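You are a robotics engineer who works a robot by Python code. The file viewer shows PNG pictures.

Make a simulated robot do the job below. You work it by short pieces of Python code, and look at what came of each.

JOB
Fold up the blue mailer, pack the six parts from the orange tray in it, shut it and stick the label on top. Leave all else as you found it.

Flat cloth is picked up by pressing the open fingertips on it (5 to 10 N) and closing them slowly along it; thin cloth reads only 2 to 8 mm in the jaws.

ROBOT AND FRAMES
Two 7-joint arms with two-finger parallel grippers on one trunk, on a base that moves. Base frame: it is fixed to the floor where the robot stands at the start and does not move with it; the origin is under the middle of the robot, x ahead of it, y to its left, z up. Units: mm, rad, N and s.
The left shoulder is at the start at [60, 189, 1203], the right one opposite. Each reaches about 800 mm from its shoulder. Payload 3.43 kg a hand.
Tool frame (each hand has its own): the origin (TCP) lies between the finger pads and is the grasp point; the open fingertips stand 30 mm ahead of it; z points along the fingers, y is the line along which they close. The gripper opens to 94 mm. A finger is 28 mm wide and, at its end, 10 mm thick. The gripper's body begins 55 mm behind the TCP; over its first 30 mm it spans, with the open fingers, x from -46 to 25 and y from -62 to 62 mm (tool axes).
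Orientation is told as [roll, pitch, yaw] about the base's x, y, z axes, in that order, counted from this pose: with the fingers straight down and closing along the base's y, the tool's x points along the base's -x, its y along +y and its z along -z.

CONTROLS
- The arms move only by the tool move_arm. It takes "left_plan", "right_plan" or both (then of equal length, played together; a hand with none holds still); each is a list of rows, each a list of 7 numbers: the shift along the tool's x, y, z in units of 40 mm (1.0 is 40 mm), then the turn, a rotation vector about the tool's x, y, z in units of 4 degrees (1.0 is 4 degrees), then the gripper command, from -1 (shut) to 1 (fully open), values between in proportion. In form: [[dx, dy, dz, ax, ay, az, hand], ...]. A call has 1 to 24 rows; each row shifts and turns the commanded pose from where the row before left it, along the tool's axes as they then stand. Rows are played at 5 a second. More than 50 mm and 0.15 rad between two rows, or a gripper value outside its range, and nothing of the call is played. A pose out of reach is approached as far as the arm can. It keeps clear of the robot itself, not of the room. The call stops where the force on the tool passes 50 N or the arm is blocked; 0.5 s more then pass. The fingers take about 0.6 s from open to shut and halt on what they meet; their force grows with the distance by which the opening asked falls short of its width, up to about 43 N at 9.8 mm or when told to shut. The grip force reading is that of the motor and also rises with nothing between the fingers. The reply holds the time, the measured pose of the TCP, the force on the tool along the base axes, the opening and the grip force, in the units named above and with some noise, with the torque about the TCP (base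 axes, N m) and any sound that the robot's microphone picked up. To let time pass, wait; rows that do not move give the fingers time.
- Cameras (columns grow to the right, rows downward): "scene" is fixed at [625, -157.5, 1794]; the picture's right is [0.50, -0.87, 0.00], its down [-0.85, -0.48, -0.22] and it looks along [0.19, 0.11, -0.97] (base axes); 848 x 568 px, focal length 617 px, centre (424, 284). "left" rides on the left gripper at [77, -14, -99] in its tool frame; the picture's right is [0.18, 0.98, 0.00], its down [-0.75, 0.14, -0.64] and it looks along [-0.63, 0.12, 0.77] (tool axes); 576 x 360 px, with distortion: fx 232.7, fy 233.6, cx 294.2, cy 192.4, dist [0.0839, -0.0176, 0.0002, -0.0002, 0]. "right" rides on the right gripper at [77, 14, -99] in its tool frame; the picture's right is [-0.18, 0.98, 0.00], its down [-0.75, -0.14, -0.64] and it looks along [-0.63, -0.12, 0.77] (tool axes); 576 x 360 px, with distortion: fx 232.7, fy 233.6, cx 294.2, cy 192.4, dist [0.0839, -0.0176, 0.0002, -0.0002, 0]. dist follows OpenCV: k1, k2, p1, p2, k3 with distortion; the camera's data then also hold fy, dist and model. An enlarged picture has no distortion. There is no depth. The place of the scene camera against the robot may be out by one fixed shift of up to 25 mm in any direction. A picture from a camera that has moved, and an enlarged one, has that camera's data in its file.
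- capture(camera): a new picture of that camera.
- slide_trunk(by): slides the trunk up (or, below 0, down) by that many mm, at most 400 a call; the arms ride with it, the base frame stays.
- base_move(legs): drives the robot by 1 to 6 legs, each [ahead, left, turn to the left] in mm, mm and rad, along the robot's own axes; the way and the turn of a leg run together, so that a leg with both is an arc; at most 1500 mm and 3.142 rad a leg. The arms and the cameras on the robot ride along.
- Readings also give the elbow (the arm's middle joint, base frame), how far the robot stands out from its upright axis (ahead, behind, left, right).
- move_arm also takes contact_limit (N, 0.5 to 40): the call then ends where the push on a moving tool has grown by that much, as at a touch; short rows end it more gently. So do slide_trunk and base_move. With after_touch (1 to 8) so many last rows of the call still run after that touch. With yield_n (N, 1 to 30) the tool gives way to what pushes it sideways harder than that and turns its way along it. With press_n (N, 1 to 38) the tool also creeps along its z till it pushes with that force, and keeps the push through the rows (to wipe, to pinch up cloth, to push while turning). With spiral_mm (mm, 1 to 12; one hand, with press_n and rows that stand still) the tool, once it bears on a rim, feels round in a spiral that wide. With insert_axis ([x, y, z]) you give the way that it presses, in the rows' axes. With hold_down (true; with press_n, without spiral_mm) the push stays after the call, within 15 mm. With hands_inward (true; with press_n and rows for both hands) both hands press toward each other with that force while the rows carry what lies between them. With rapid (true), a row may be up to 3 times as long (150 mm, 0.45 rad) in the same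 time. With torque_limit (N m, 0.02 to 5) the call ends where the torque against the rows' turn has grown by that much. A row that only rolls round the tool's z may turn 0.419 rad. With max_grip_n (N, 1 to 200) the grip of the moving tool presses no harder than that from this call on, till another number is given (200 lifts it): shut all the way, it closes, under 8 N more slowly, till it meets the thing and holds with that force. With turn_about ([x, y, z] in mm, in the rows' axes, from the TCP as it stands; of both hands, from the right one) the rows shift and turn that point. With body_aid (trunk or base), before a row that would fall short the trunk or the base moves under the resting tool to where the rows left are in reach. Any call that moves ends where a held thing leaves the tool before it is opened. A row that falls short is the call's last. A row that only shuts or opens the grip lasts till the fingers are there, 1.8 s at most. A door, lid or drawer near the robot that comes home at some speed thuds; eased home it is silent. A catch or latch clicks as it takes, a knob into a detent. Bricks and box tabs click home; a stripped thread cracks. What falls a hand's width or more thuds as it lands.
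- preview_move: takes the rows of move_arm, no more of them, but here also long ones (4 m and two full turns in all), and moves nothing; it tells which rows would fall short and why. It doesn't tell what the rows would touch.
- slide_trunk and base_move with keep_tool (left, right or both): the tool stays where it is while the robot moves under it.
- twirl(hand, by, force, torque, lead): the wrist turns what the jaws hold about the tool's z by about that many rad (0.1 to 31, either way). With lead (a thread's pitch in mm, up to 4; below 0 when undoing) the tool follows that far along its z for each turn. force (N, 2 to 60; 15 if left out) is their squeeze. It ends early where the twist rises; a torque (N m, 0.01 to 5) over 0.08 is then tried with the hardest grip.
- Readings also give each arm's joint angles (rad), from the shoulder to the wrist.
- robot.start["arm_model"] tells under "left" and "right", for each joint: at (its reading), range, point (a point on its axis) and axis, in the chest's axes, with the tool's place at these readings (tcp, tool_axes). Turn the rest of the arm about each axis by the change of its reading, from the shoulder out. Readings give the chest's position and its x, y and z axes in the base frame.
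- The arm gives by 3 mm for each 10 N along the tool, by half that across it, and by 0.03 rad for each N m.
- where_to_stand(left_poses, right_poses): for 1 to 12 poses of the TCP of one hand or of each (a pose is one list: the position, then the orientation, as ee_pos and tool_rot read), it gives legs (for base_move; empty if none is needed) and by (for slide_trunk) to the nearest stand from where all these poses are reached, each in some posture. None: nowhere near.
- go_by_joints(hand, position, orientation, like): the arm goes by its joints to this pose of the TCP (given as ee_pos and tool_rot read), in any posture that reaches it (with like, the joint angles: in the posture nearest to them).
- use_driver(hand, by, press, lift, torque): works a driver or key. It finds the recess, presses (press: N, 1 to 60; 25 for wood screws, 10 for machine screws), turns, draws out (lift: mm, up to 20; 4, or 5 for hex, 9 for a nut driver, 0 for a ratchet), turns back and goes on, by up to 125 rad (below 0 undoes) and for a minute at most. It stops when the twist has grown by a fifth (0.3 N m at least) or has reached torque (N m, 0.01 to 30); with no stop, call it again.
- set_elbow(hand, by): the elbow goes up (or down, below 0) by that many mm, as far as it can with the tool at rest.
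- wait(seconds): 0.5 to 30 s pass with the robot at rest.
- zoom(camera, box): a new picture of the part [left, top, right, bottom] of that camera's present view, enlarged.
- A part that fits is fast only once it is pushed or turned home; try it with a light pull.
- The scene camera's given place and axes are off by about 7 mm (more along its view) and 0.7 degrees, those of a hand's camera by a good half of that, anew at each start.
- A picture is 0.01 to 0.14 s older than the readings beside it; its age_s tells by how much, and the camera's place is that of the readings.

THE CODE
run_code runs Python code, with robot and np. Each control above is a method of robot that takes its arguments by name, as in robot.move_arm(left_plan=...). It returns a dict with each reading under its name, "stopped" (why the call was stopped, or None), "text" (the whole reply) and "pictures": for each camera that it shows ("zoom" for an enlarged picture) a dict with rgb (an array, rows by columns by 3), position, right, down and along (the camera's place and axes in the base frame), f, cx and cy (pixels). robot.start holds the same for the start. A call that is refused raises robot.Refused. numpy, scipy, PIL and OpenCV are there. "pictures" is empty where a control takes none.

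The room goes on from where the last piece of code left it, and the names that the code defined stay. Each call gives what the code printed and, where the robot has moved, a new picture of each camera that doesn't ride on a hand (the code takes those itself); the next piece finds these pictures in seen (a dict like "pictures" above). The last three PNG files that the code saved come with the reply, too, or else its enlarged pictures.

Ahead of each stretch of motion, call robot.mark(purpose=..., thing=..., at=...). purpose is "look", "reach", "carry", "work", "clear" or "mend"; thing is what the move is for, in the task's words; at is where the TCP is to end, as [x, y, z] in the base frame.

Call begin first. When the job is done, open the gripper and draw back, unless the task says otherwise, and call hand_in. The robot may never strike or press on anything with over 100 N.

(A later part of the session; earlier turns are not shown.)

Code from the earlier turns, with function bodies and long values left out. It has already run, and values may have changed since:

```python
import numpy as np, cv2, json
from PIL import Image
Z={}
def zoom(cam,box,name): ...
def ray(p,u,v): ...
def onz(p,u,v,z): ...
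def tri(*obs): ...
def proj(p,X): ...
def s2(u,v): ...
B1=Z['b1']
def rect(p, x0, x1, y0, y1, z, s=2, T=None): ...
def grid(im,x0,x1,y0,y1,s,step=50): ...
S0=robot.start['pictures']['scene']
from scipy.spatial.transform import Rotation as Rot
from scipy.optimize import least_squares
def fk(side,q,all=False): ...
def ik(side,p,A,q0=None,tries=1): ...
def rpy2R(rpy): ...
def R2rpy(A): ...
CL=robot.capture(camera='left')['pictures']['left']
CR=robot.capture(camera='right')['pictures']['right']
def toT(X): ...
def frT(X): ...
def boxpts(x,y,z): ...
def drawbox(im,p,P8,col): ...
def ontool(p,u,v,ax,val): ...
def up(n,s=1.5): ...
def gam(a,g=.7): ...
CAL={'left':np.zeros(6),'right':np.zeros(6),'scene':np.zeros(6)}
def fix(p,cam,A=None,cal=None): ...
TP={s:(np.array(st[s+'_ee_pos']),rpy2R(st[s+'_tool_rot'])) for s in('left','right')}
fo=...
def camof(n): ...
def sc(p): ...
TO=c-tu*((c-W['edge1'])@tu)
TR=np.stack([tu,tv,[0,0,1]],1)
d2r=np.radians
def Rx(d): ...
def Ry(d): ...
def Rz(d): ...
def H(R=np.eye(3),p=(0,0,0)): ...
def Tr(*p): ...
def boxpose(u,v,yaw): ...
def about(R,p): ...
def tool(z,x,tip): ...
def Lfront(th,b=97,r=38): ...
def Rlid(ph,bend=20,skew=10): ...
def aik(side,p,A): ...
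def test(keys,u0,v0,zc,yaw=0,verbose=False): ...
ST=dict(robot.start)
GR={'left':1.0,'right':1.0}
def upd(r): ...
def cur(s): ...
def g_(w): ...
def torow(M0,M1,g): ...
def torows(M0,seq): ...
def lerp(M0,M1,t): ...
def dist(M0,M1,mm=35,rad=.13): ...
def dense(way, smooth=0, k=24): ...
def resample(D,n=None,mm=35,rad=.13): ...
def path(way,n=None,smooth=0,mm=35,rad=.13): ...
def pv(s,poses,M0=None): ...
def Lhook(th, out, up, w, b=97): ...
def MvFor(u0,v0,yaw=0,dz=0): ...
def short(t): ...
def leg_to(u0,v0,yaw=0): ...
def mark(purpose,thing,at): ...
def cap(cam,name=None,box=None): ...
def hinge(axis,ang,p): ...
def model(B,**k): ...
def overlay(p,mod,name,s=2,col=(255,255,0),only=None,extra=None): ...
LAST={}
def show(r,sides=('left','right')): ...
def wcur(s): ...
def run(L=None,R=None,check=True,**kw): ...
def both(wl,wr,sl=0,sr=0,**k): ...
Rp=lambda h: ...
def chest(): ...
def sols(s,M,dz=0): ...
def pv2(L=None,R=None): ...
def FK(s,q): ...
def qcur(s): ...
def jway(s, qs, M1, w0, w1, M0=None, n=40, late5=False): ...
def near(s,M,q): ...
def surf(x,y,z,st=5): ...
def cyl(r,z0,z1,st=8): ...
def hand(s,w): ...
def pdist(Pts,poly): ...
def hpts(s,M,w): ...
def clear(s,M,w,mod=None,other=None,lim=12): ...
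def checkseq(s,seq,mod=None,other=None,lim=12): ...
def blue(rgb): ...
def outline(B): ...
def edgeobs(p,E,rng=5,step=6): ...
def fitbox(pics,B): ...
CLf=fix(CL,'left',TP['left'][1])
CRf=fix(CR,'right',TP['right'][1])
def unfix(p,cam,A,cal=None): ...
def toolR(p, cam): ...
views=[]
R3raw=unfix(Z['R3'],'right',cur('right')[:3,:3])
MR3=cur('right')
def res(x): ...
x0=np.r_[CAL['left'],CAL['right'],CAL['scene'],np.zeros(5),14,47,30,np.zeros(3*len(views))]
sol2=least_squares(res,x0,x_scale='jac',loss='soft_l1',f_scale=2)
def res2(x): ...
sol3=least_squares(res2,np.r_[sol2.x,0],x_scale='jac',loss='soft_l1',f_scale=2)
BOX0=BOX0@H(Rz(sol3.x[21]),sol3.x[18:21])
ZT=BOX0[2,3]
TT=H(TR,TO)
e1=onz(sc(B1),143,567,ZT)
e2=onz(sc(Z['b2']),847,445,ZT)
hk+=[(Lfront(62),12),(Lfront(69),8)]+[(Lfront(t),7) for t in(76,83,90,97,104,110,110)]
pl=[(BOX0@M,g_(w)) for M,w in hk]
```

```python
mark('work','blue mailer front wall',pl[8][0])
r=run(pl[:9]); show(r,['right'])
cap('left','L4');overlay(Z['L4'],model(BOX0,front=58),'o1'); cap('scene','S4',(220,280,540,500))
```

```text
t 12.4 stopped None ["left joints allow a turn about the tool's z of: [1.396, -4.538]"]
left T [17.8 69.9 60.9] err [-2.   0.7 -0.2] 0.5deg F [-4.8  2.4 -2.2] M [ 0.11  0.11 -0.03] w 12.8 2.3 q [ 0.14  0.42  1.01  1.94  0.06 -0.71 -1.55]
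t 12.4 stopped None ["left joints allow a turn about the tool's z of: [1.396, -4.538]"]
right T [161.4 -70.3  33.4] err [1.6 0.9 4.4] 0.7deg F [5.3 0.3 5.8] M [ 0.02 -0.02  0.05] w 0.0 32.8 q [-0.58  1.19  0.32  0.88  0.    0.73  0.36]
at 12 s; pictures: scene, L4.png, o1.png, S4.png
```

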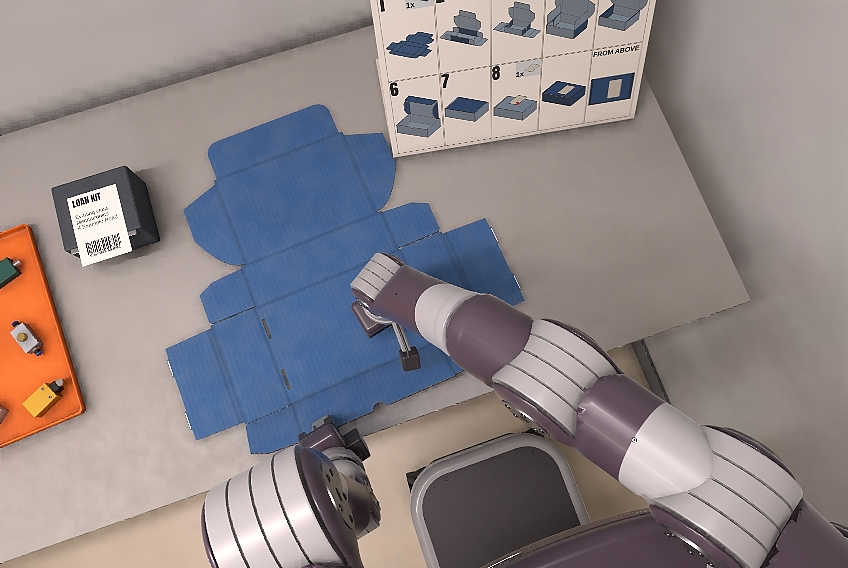

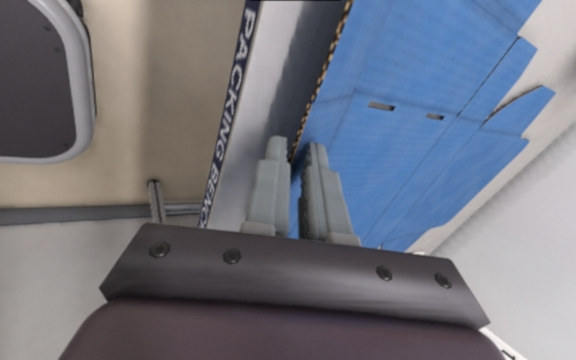

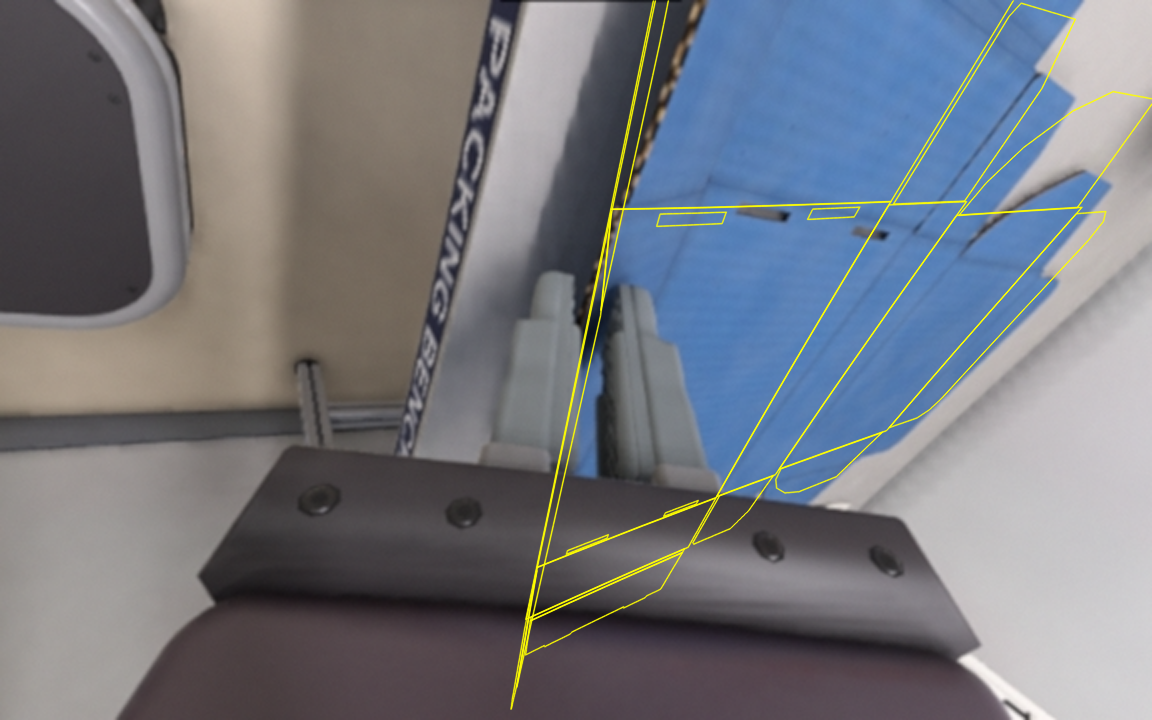

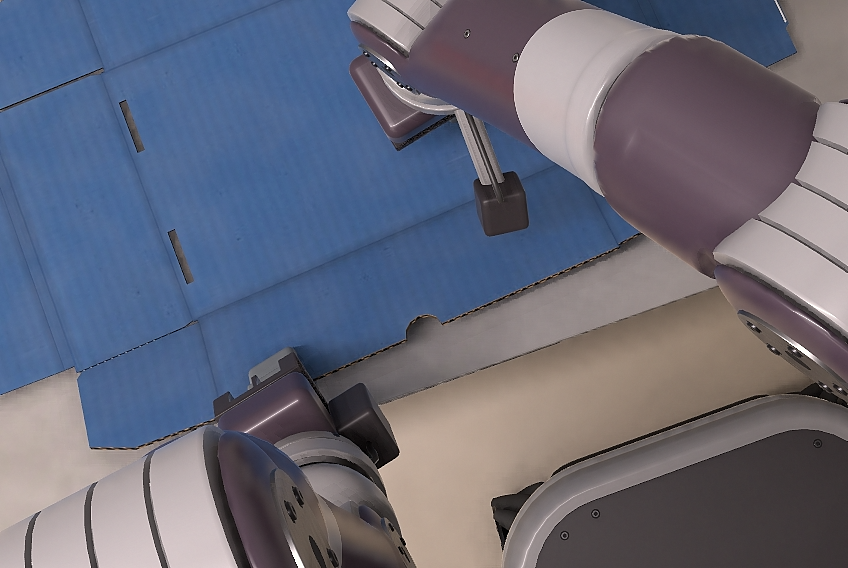

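```python
def outline(B,names=None,**k):
    m=model(B,**k); E=[]
    def seg(n,i,j):
        if names is None or any(n.startswith(x) for x in names): E.append((m[n][i],m[n][j],m[n].mean(0)))
    for n in 'LR':
        for i,j in((0,1),(1,2),(5,6),(9,10),(10,11)): seg('in'+n,i,j)
        for e in('earF','earB'):
            for i,j in((2,3),(3,4),(4,5)): seg(e+n,i,j)
        for i,j in((4,5),(5,6)): seg('wing'+n,i,j)
    seg('front',1,2); seg('tuck',3,4); seg('tuck',0,1); seg('tuck',6,7)
    return E
def fit2(pics,B,names,free=(),rngs=(8,4,3),dof=(0,1,5),**k):
    k=dict(k)
    for rg in rngs:
        O=[(p,edgeobs(p,outline(B,names,**k),rng=rg)) for p in pics]; O=[o for o in O if len(o[1])]
        def un(x):
            d=np.zeros(6); d[list(dof)]=x[:len(dof)]; kk=dict(k); kk.update({n:k.get(n,0)+v for n,v in zip(free,x[len(dof):])})
            return B@H(Rz(d[5])@Ry(d[4])@Rx(d[3]),d[:3]),kk
        def res(x):
            Bn,kk=un(x); E=outline(Bn,names,**kk); r=[]
            for p,o in O:
                X=np.array([E[i][0]+(E[i][1]-E[i][0])*t for i,t,u,n in o]); r+=list(((proj(p,X)-np.array([q[2] for q in o]))*np.array([q[3] for q in o])).sum(1))
            return np.r_[r,x*.01]
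        s=least_squares(res,np.zeros(len(dof)+len(free)),loss='soft_l1',f_scale=.4); B,k=un(s.x)
    print('fit',desc(B),{n:round(float(k[n]),1) for n in free},[len(o) for p,o in O],np.median(np.abs(s.fun)).round(2))
    return B,k
def desc(B):
    N=np.linalg.inv(TT)@B; return N[:3,3].round(1),Rot.from_matrix(N[:3,:3]).as_euler('xyz',degrees=True).round(1)
def from2(p,obs,z=None):
    # obs: [(uv, box point)] -> flat pose
    A_=np.array([onz(p,*uv,ZT+(q[2] if len(q)>2 else 2))[:2] for uv,q in obs]); B_=np.array([q[:2] for uv,q in obs],float)
    a,b=A_-A_.mean(0),B_-B_.mean(0); th=np.arctan2((b[:,0]*a[:,1]-b[:,1]*a[:,0]).sum(),(a*b).sum()); R_=Rz(np.degrees(th))
    return H(R_,np.r_[A_.mean(0)-R_[:2,:2]@B_.mean(0),ZT])
S=cap('scene','S5')
B=from2(S,[((166,349),(75,275.7)),((196,439),(-75,275.7)),((486,218),(75,-275.7)),((523,299),(-75,-275.7))])
B,k=fit2([S],B,['in','earB','wingL','tuck'])
Bf,k=fit2([S,Z['S4']],B,['front','earF'],free=('front',),dof=(),front=28)
fit2([Z['L4']],B,['inL','earB','wingL'])
overlay(Z['L4'],model(B,**k),'o1');overlay(Z['S4'],model(B,**k),'o2',s=1.5)
def inbox(B,s):
    N=np.linalg.inv(B)@cur(s); return N
N=inbox(B,'left'); print(N, (N@[0,-6.4,30,1])[:3])
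Fb=np.array(ST['left_force'])@B[:3,:3]; Mb=np.array(ST['left_ft_torque'])@B[:3,:3]
print(Fb,Mb+np.cross(N[:3,3]-[-82.5,97,1],Fb)/1000)
print('card',toT(onz(S,394,157,ZT)),toT(onz(S,634,118,ZT)),'was',toT(onz(S,387,159,ZT)),toT(onz(S,628,122,ZT)))
```

```text
fit (array([174.8,   0.6,   0. ]), array([0. , 0. , 4.2])) {} [170] 0.22
fit (array([174.8,   0.6,   0. ]), array([0. , 0. , 4.2])) {'front': 28.5} [49, 50] 0.41
fit (array([174.7,   2.9,   0. ]), array([0., 0., 4.])) {} [39] 0.08
[[  -0.151    0.876    0.458 -151.55 ]
 [   0.989    0.131    0.074   80.572]
 [   0.005    0.464   -0.886   60.872]
 [   0.       0.       0.       1.   ]] [-143.43    81.959   31.323]
[-4.608  2.787 -2.2  ] [-0.017 -0.329 -0.298]
card [ 421.838 -162.243    0.   ] [ 356.497 -578.205    0.   ] was [ 422.213 -149.838    0.   ] [ 352.9   -565.367    0.   ]
at 12 s; pictures: S5.png, o1.png, o2.png
```

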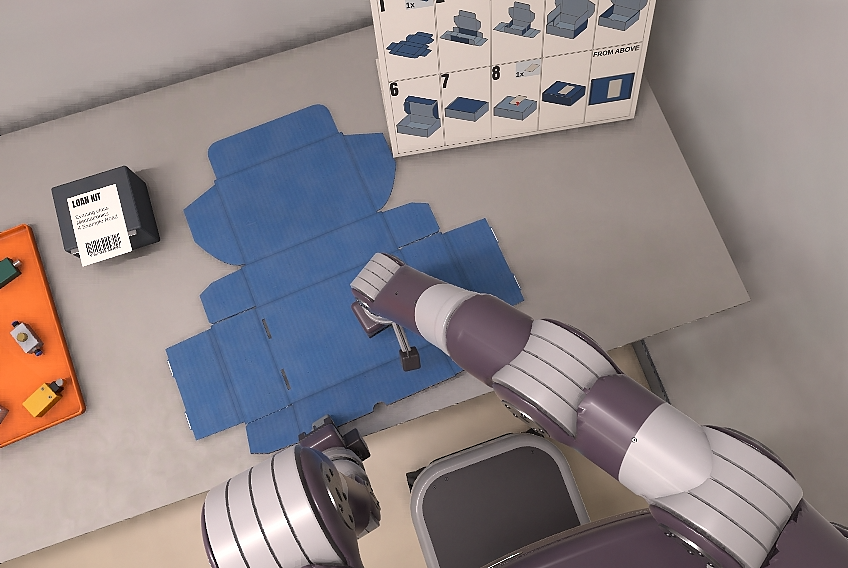

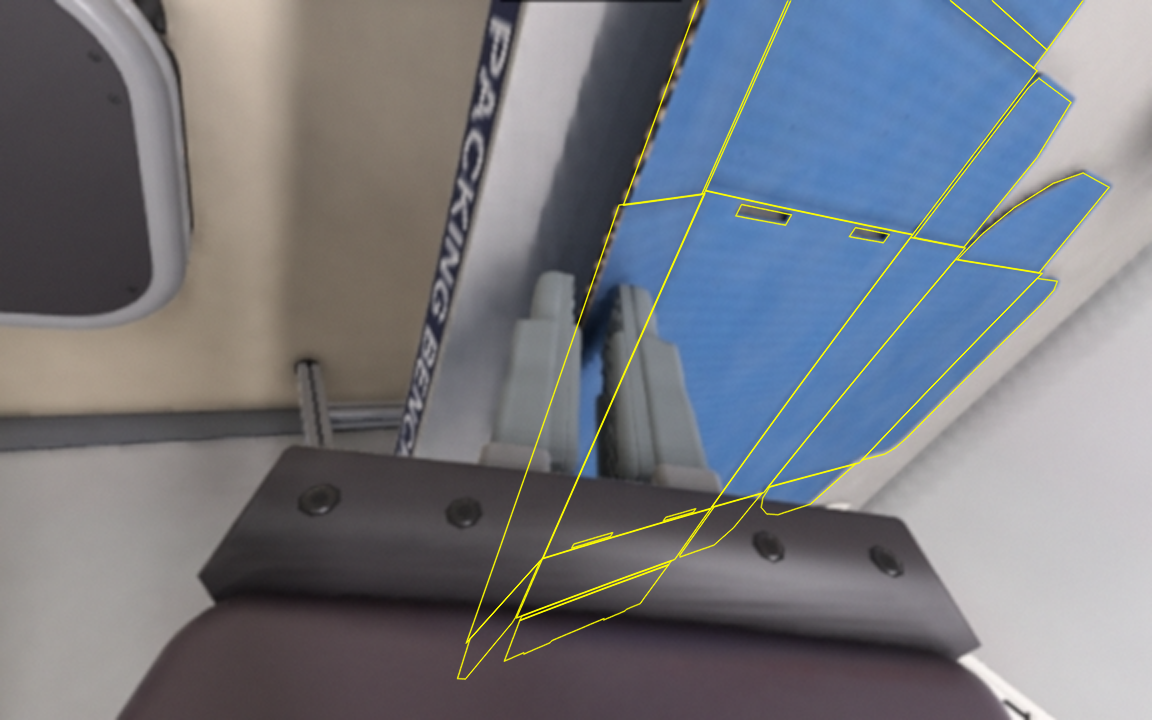

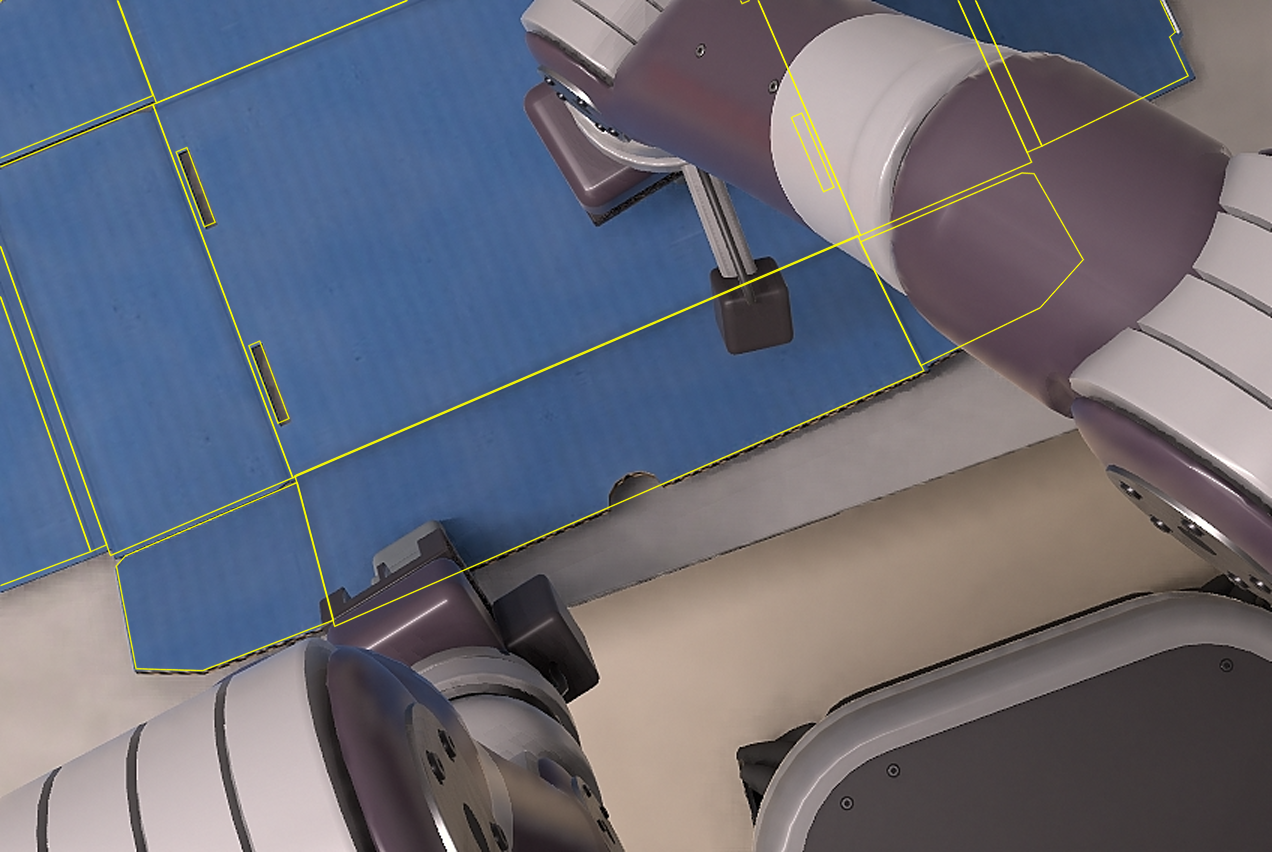

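```python
BOX=B@Tr(0,1,0)
def Ledge(phi,r,th,w,b=82,yaw=0):
    M=Lhook(th,r*np.cos(d2r(phi)),r*np.sin(d2r(phi)),w,b)
    tip=np.array([-82.5-r*np.cos(d2r(phi)),b,1+r*np.sin(d2r(phi))])
    return BOX@about(Rz(yaw),tip)@M
# tip's polar place now
N=inbox(BOX,'left'); t=(N@[0,-6.4,30,1])[:3]; print(t,np.hypot(t[0]+82.5,t[2]-1),np.degrees(np.arctan2(t[2]-1,-82.5-t[0])))
arc=[(34,67,7.5),(42,66.5,6),(50,66,4.5),(58,65,3),(66,63,1.5),(75,61.5,0),(84,61,0),(93,61,0),(102,61,0),(110,61,0),(118,61,0),(118,61,0)]
pl=[(Ledge(ph,r_,62.5,15,81,yw),g_(15)) for ph,r_,yw in arc]
endL=BOX@Lfront(90,b=50,r=38)
rel=[(pl[-1][0],15),(Ledge(100,61,64,45,81),45),(Ledge(78,64,68,80,75),80),(BOX@Lfront(76,b=55,r=46),94),(BOX@Lfront(83,b=50,r=42),94),(endL,94)]
pl2=path(rel,smooth=4,mm=20,rad=.09)
checkseq('left',pl+pl2,None,('right',cur('right'),0),lim=8)
print(len(pl2),pv2(pl+pl2))
mark('mend','blue mailer',cur('right'))
r=upd(robot.move_arm(right_plan=[[0,0,0,0,0,0,-1]]*4,press_n=25,hold_down=True)); show(r)
```

```text
[-143.43    80.959   31.323] 68.05872376976221 26.458293714981245
7 every row is in reach
t 13.4 stopped None ["right joints allow a turn about the tool's z of: [2.618, -3.316]"]
left T [17.8 69.3 61.4] err [-1.9  0.   0.3] 0.3deg F [-2.8 -0.  -3.3] M [ 0.08  0.09 -0.04] w 12.5 1.7 q [ 0.14  0.43  1.01  1.93  0.06 -0.71 -1.55]
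right T [161.5 -71.2  32.4] err [1.6 0.1 3.4] 0.6deg F [ 2.3 -1.6 25.1] M [-0.09  0.16  0.04] w 0.0 33.4 q [-0.58  1.21  0.32  0.86  0.    0.74  0.35]
at 13 s; pictures: scene
```

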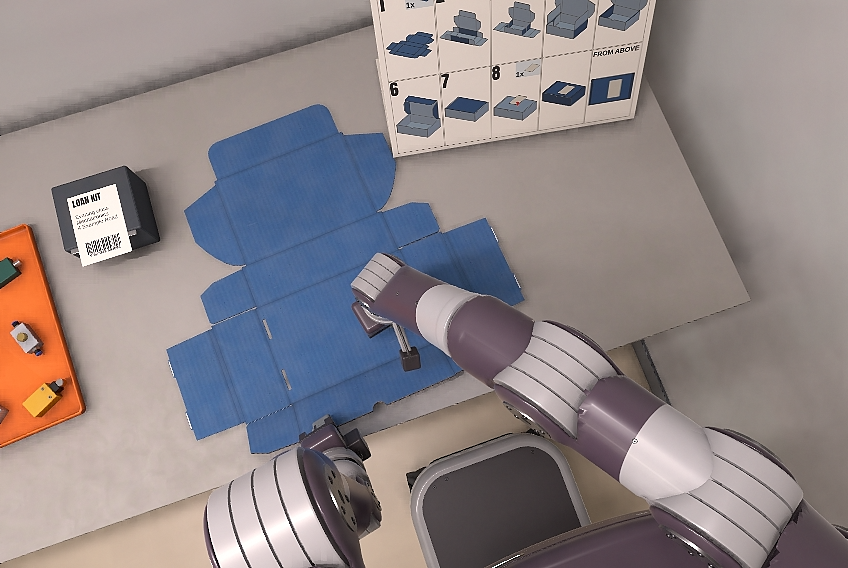

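```python
def crease_M(s,B,p0,axis):
    N=np.linalg.inv(B)@cur(s); Fb=np.array(ST[s+'_force'])@B[:3,:3]; Mb=np.array(ST[s+'_ft_torque'])@B[:3,:3]
    return round(float((Mb+np.cross(N[:3,3]-np.array(p0),Fb)/1000)[axis]),3)
mark('work','blue mailer front wall',pl[-1][0])
r=run(pl[:6]); show(r,['right']); print(crease_M('left',BOX,(-82.5,0,1),1))
cap('left','L5');overlay(Z['L5'],model(BOX,front=75),'o1')
```

```text
t 15.1 stopped None ["left joints allow a turn about the tool's z of: [1.396, -4.538]"]
left T [63.4 74.1 92.4] err [-0.1 -0.6  1.9] 0.4deg F [-4.3 -1.2  1.6] M [-0.03  0.12  0.01] w 15.0 1.8 q [ 0.2   0.38  0.88  1.91 -0.13 -0.5  -1.57]
t 15.1 stopped None ["left joints allow a turn about the tool's z of: [1.396, -4.538]"]
right T [161.5 -71.2  32.4] err [1.6 0.1 3.4] 0.8deg F [ 2.6 -0.2 22.9] M [-0.06  0.15  0.05] w 0.0 33.5 q [-0.58  1.21  0.31  0.86  0.    0.74  0.35]
-0.241
at 15 s; pictures: scene, L5.png, o1.png
```

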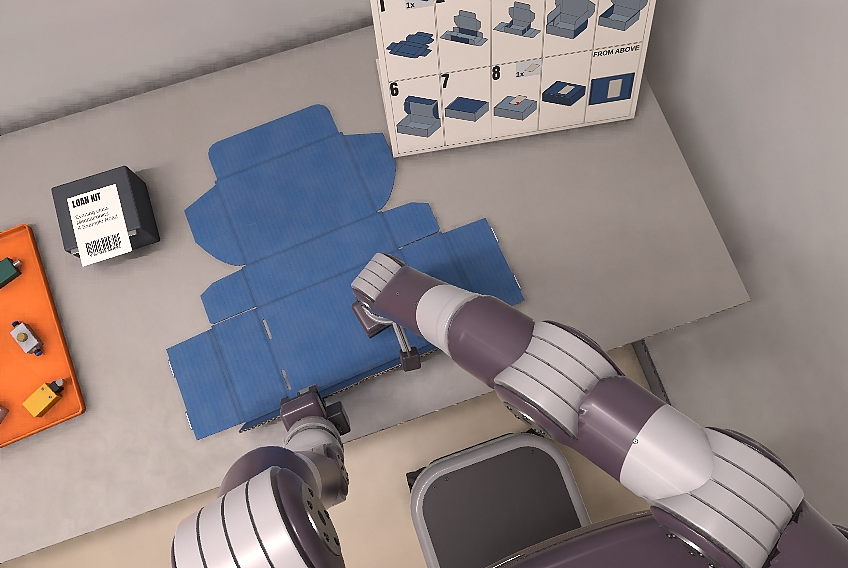

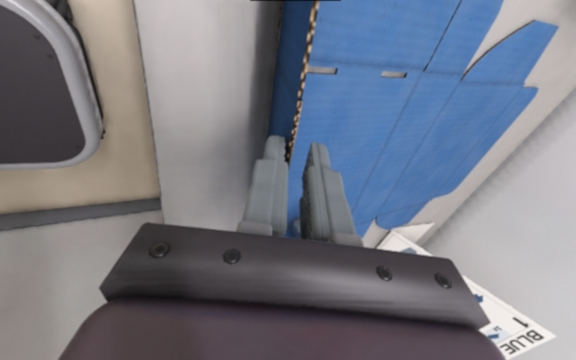

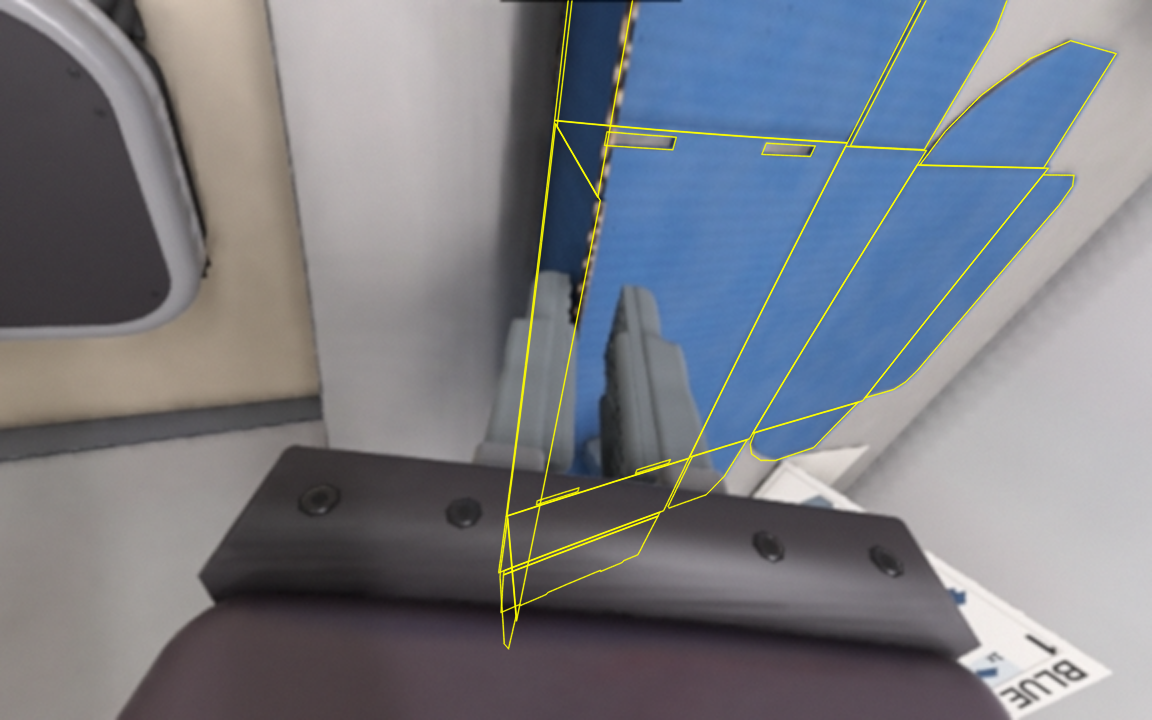

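```python
r=run(pl[6:]); print(crease_M('left',BOX,(-82.5,0,1),1))
cap('left','L6');overlay(Z['L6'],model(BOX,front=119),'o1')
mark('reach','blue mailer front wall',endL)
r=run(pl2)
cap('left','L7'); S=cap('scene','S7',(220,280,540,500))
```

```text
t 16.5 stopped None ["left joints allow a turn about the tool's z of: [2.094, -4.538]"]
left T [107.6  78.8  84. ] err [-0.3  0.8 -1. ] 0.3deg F [-4.5  0.7 -0.8] M [0.04 0.1  0.01] w 15.0 1.5 q [ 0.18  0.48  0.81  1.76 -0.14 -0.4  -1.54]
-0.25
t 18.9 stopped None ["left joints allow a turn about the tool's z of: [1.396, -2.967]"]
left T [92.2 46.6 70.3] err [3.5 1.2 1.3] 0.5deg F [-1.4  0.4  0.7] M [-0.02 -0.04 -0.01] w 92.8 0.2 q [ 0.07  0.64  0.63  1.6   0.    0.27 -1.58]
at 19 s; pictures: scene, o1.png, L7.png, S7.png
```

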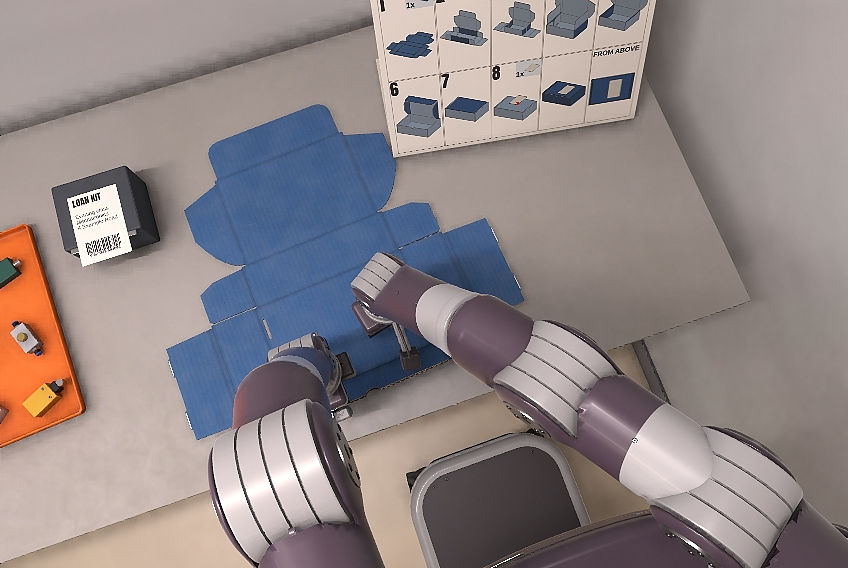

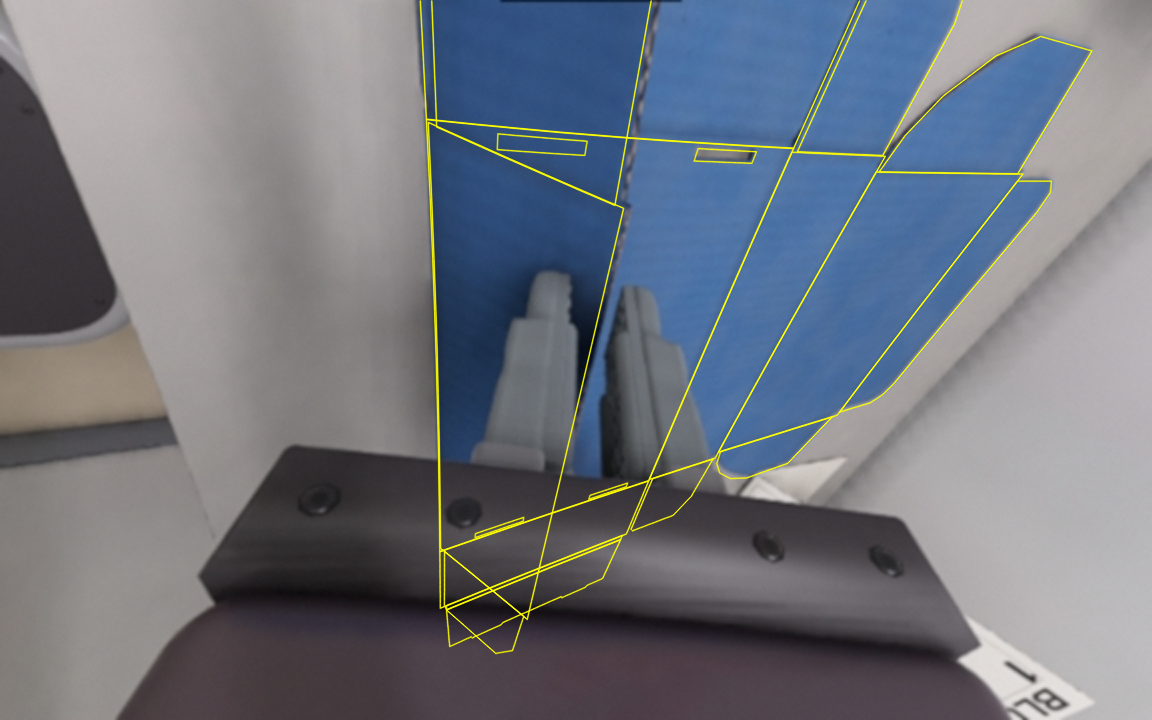

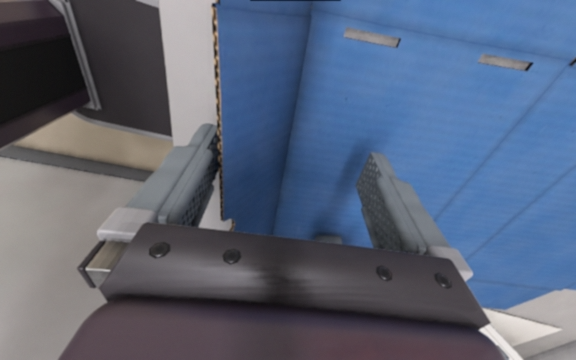

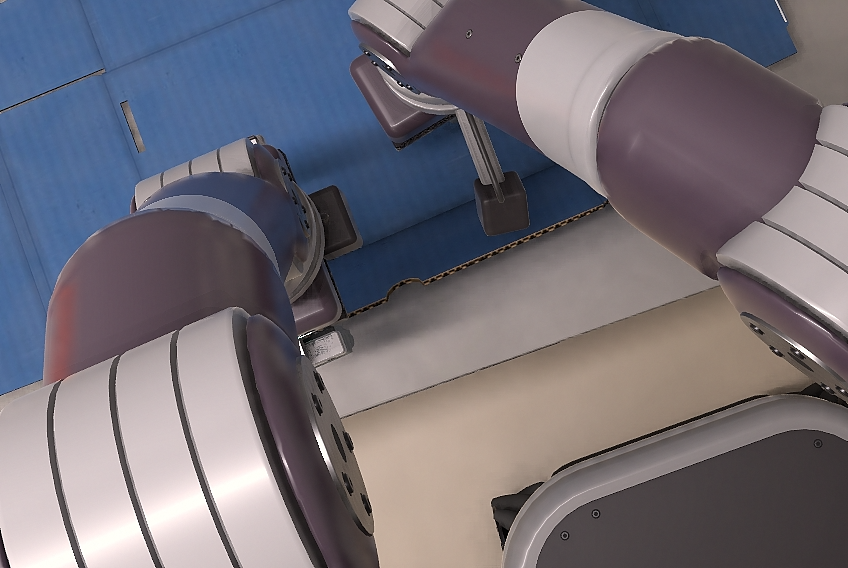

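```python
def angle_from(p,B,name,key,ij,uv,rng=(-20,180),**k):
    best=None
    for a in np.arange(*rng,.5):
        kk=dict(k);kk[key]=a; m=model(B,**kk)[name]; X=np.linspace(m[ij[0]],m[ij[1]],200) if ij[0]!=ij[1] else m[[ij[0]]]
        d=np.linalg.norm(proj(p,X)-uv,axis=1).min()
        if best is None or d<best[1]: best=(a,round(d,1))
    return best
print(angle_from(Z['L7'],BOX,'front','front',(1,2),(218,60),(20,130)),angle_from(Z['S7'],BOX,'front','front',(1,2),(520,237),(20,130)))
overlay(Z['L7'],model(BOX,front=56),'o1')
p=cap('left','L7b',(150,0,330,240))
print(crease_M('left',BOX,(-82.5,0,1),1))
```

```text
(np.float64(55.5), np.float64(0.7)) (np.float64(58.0), np.float64(0.8))
-0.137
at 19 s; pictures: o1.png, L7b.png
```

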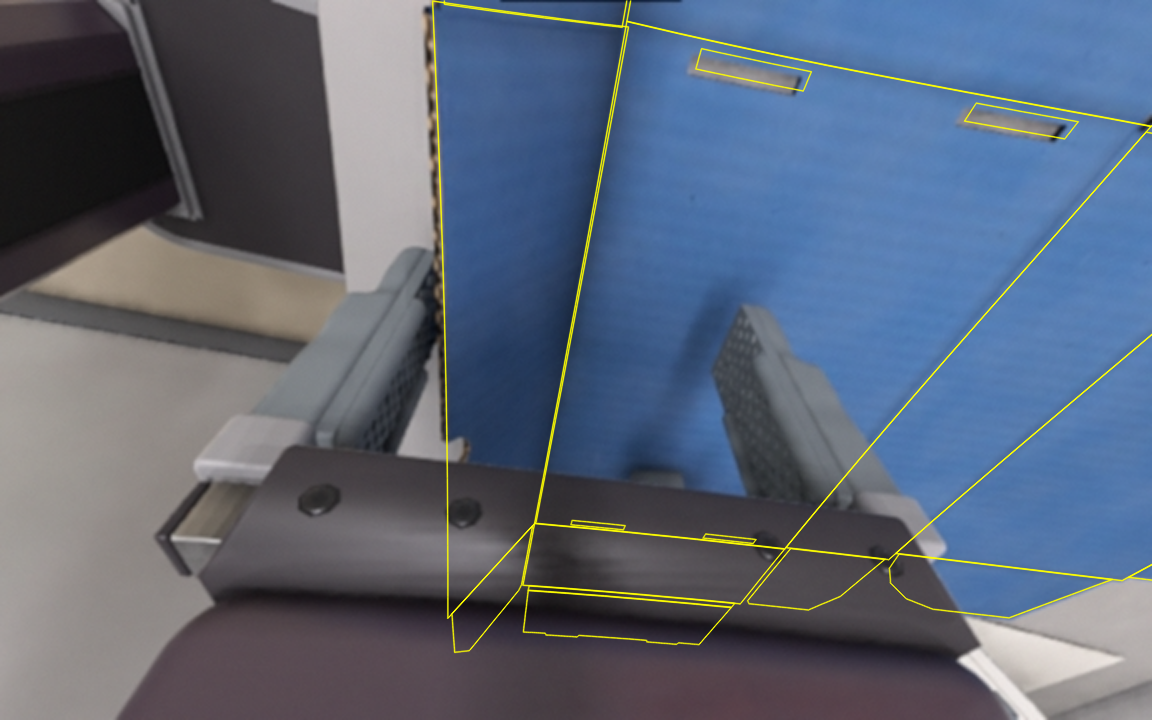

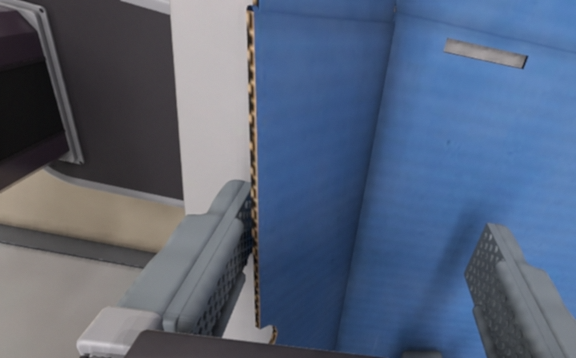

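```python
r=upd(robot.wait(seconds=1.0)); show(r); print(crease_M('left',BOX,(-82.5,0,1),1))
p=cap('left','L7b',(180,110,260,200)); Image.fromarray(gam(cv2.resize(p['rgb'],None,fx=2,fy=2,interpolation=cv2.INTER_CUBIC))).save('a.png')
cap('scene','S7b',(320,380,400,433))
cap('right','R7')
```

```text
t 19.9 stopped None []
left T [92.2 46.6 70.3] err [3.5 1.2 1.3] 0.5deg F [ 0.7 -0.6  0.3] M [0.02 0.03 0.02] w 92.8 0.1 q [ 0.07  0.64  0.63  1.6   0.    0.27 -1.58]
right T [161.6 -71.1  32.4] err [1.7 0.1 3.4] 0.6deg F [ 0.7  0.3 24.8] M [-0.09  0.18  0.01] w 0.0 33.2 q [-0.58  1.21  0.32  0.86  0.    0.74  0.35]
0.068
at 20 s; pictures: scene, a.png, S7b.png, R7.png
```

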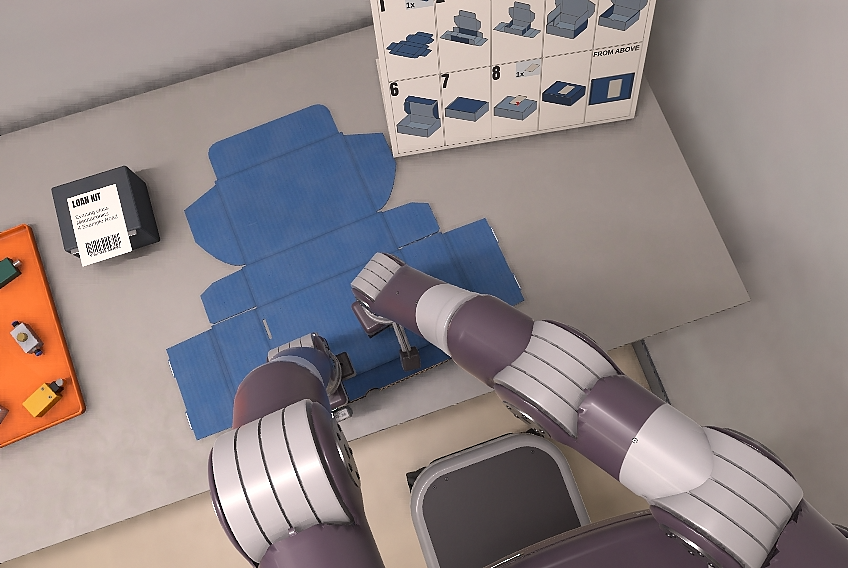

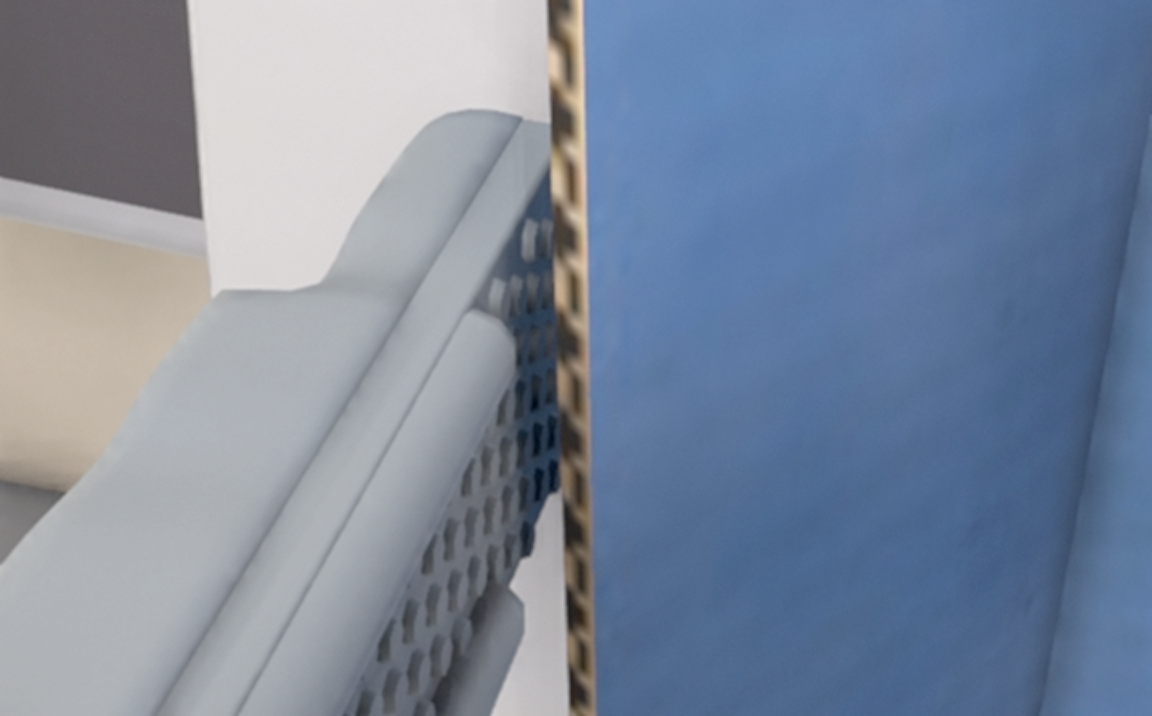

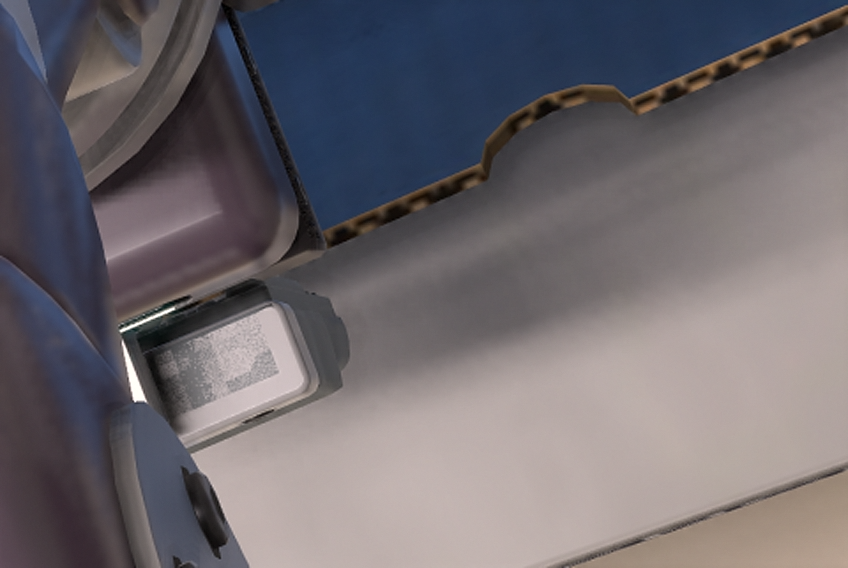

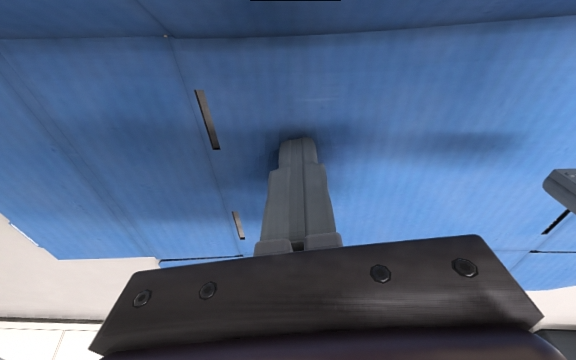

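```python
N=inbox(BOX,'right'); print((N@[0,0,30,1])[:3])
def Rq(a,b,h,t=0): return BOX@tool((np.sin(d2r(t)),0,-np.cos(d2r(t))),(-1,0,0),(a,b,h))
pr=[(Rq(-17,-70,12,2),-1),(Rq(0,-73,15,5),-1),(Rq(15,-76,11,7),-1),(Rq(16,-76,6,7),-1)]
def Lpush(phi,r,b=50,w=94):
    p=d2r(phi); P=np.array([-82.5-r*np.cos(p)-1.3*np.sin(p),b,1.3+r*np.sin(p)-1.3*np.cos(p)])
    return BOX@tool((0,0,-1),(0,1,0),P+[w/2,0,0])
def Ledgev(phi,d,b=50,w=94):
    p=d2r(phi); return BOX@tool((0,0,-1),(0,1,0),(-82.5-71*np.cos(p)-1.3+w/2,b,1.3+71*np.sin(p)-d))
pl=[(Ledgev(66,18),1),(Ledgev(78,17),1),(Ledgev(90,16),1)]+[(Lpush(p,56),1) for p in(103,116,129,141,152,160)]
print((np.linalg.inv(BOX)@cur('left')@[0,-47,30,1])[:3])
checkseq('left',pl+[(Lpush(172,56),1)],None,('right',pr[-1][0],0),lim=8)
print(clear('right',pr[-1][0],0,model(BOX,front=172),lim=15),clear('right',pr[-1][0],0,model(BOX,front=130),lim=15))
mark('reach','blue mailer',pr[-1][0])
r=run(R=pr)
if r:
    mark('work','blue mailer',Rq(16,-76,3,7))
    r=upd(robot.move_arm(right_plan=[[0,0,0,0,0,0,-1]]*4,press_n=25,hold_down=True,insert_axis=list(map(float,-cur('right')[2,:3])))); show(r)
    print(pv2(pl+[(Lpush(172,56),1)]))
```

```text
[-18.145 -71.355   2.373]
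[-125.678   50.963   39.85 ]
{'f+/table': 4.3, 'f+/base': 2.4, 'f+/front': 13.2, 'f-/table': 4.3, 'f-/base': 2.4, 'f-/front': 13.2} {'f+/table': 4.3, 'f+/base': 2.4, 'f-/table': 4.3, 'f-/base': 2.4}
Traceback (most recent call last):
  File "code43", line 15, in <module>
    r=run(R=pr)
  File "code22", line 21, in run
    r=upd(robot.move_arm(**plans,**kw))
          ~~~~~~~~~~~~~~^^^^^^^^^^^^^^
Refused: row 1 steps farther than a row can; nothing moved
at 20 s; pictures: scene
```

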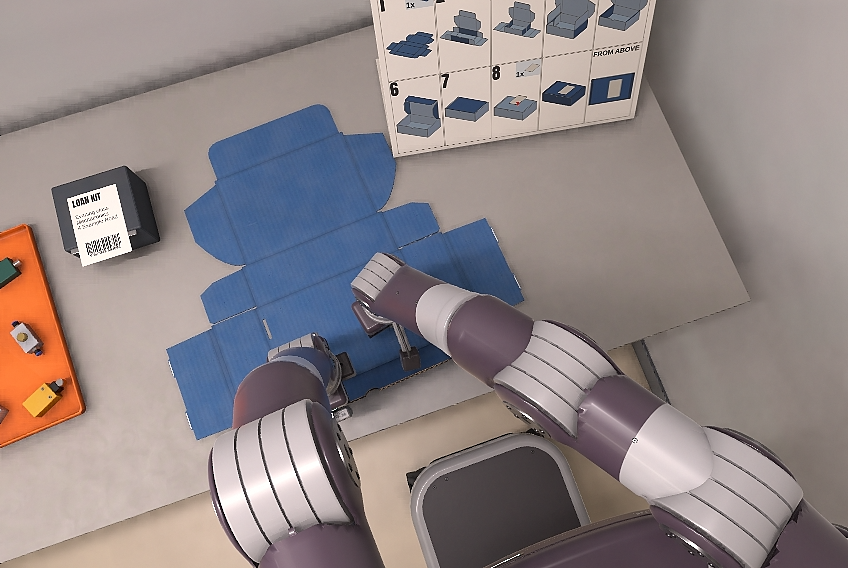

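```python
def Rq(a,b,h,t=0): return BOX@tool((np.sin(d2r(t)),0,-np.cos(d2r(t))),(-np.cos(d2r(7)),-np.sin(d2r(7)),0),(a,b,h))
pr=[(Rq(-18,-71,16,0),-1),(Rq(0,-73,18,4),-1),(Rq(16,-76,14,7),-1),(Rq(17,-76,10,7),-1)]
mark('reach','blue mailer',pr[-1][0])
r=run(R=pr)
if r:
    mark('work','blue mailer',Rq(17,-76,3,7))
    r=upd(robot.move_arm(right_plan=[[0,0,0,0,0,0,-1]]*4,press_n=25,hold_down=True)); show(r)
    print(pv2(pl+[(Lpush(172,56),1)])); print((inbox(BOX,'right')@[0,0,30,1])[:3])
```

```text
t 21.0 stopped None ["right joints allow a turn about the tool's z of: [2.443, -3.316]"]
right T [189.2 -74.   33.3] err [-4.3 -0.7 -6.5] 0.7deg F [-4.8 -0.  13.7] M [ 0.01  0.33 -0.02] w 0.0 33.3 q [-0.57  1.23  0.31  0.83 -0.09  0.68  0.45]
t 22.0 stopped None ["right joints allow a turn about the tool's z of: [2.443, -3.316]"]
left T [90.5 46.4 69.9] err [1.7 0.9 0.9] 0.6deg F [ 1.2 -0.4 -0.5] M [ 0.03 -0.    0.01] w 92.8 0.1 q [ 0.07  0.64  0.63  1.6   0.    0.27 -1.58]
right T [189.6 -73.9  33.1] err [-4.  -0.7 -6.7] 0.9deg F [-7.4 -2.2 23.4] M [-0.1   0.49  0.  ] w 0.0 32.9 q [-0.57  1.24  0.3   0.82 -0.09  0.69  0.44]
every row is in reach
[ 12.51  -76.545   3.242]
at 22 s; pictures: scene
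```

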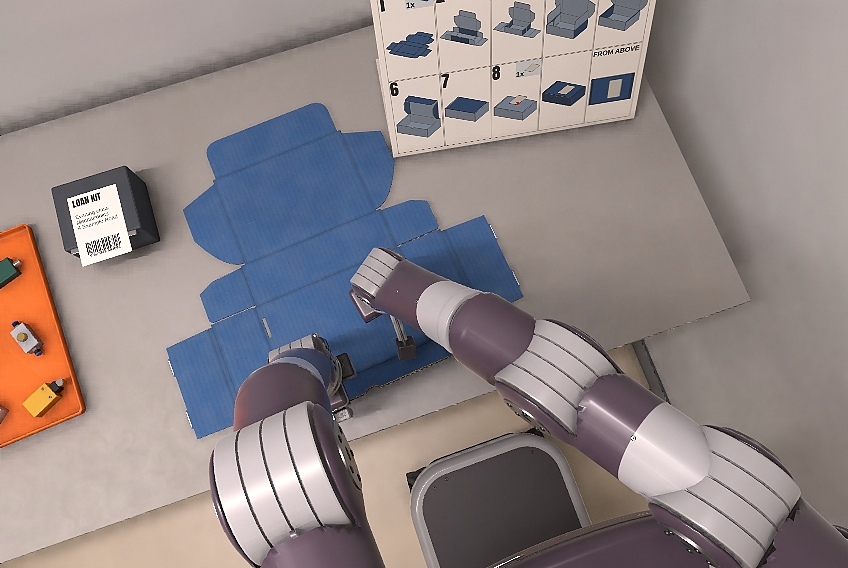

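```python
def cmd(s):
    M=cur(s).copy(); F=np.array(ST[s+'_force'])
    if np.linalg.norm(F)>5:
        Ft=F@M[:3,:3]; M[:3,3]-=M[:3,:3]@(Ft*[.2,.2,.4])
    return M
def run(L=None,R=None,check=True,start=None,**kw):
    seqs={s:q for s,q in(('left',L),('right',R)) if q}
    n=max(len(q) for q in seqs.values())
    for s in seqs: seqs[s]=list(seqs[s])+[seqs[s][-1]]*(n-len(seqs[s]))
    nc=int(np.ceil(n/24)); cuts=np.linspace(0,n,nc+1).round().astype(int)
    M0={s:(LAST[s] if start=='last' or (isinstance(start,(list,tuple)) and s in start) else cmd(s)) for s in seqs}
    for i,j in zip(cuts[:-1],cuts[1:]):
        plans={s+'_plan':torows(M0[s],q[i:j]) for s,q in seqs.items()}
        if check:
            t=robot.preview_move(**plans)['text']
            if 'fall short' in t: print('PREVIEW',i,j,t); return None
        r=upd(robot.move_arm(**plans,**kw))
        for s,q in seqs.items(): LAST[s]=M0[s]=q[j-1][0]; GR[s]=q[j-1][1]
        if r['stopped']: break
    show(r,seqs.keys()); return r
S=cap('scene','S8'); B,k=fit2([S],BOX,['in','earB','wingL','tuck']); BOX=B@Tr(0,1,0)
print((inbox(BOX,'right')@[0,0,30,1])[:3], clear('right',cur('right'),0,model(BOX,front=172),lim=15))
print((np.linalg.inv(BOX)@cur('left')@[0,-47,30,1])[:3])
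```

```text
fit (array([177.7,  -0.8,   0. ]), array([0. , 0. , 4.7])) {} [167] 0.19
[  8.956 -75.046   3.242] {'f+/table': 1.6, 'f+/base': 0.0, 'f+/front': 4.9, 'f-/table': 1.8, 'f-/base': 0.0, 'f-/front': 6.1}
[-129.757   53.677   39.357]
at 22 s; pictures: S8.png
```

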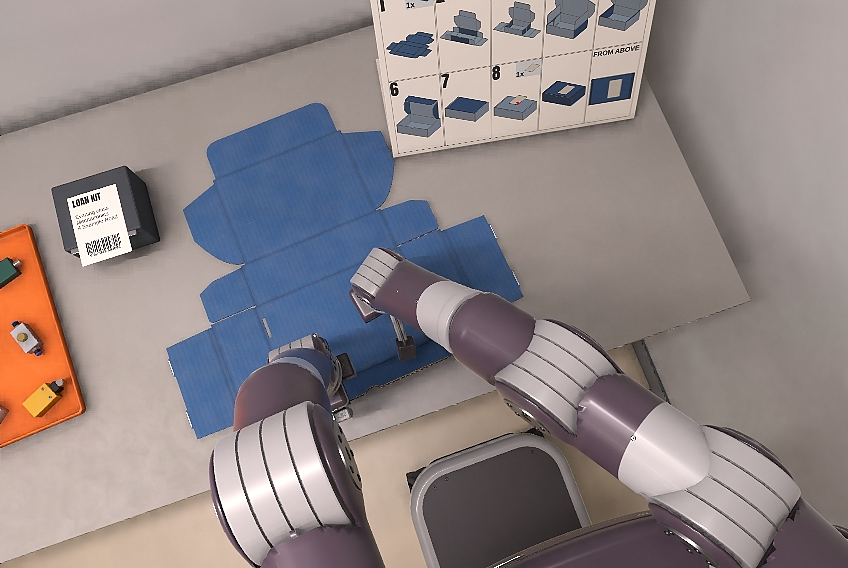

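```python
p=cap('left','L8'); fit2([p],BOX,['front'],free=('front',),dof=(),front=55); overlay(p,model(BOX,front=55),'o1')
pl=[(Ledgev(56,18,53),1),(Ledgev(67,18,53),1),(Ledgev(79,17,53),1),(Ledgev(90,16,53),1)]+[(Lpush(p,56,53),1) for p in(103,116,129,141,152,160)]
mark('work','blue mailer front wall',Lpush(172,56,53))
r=run(pl); print(crease_M('left',BOX,(-82.5,0,1),1))
p=cap('left','L9'); overlay(p,model(BOX,front=160),'o2'); cap('right','R9')
```

```text
fit (array([177.6,   0.2,   0. ]), array([0. , 0. , 4.7])) {'front': 57.9} [17] 0.18
t 24.5 stopped None ["left joints allow a turn about the tool's z of: [1.396, -2.269]"]
left T [186.5  52.7  60.2] err [-3.4 -1.7  8.5] 2.1deg F [-8.7  1.3 20.4] M [-0.12  1.15 -0.05] w 93.8 4.7 q [ 0.07  0.97  0.4   1.18 -0.    0.62 -1.57]
-1.303
at 25 s; pictures: scene, L9.png, o2.png, R9.png
```

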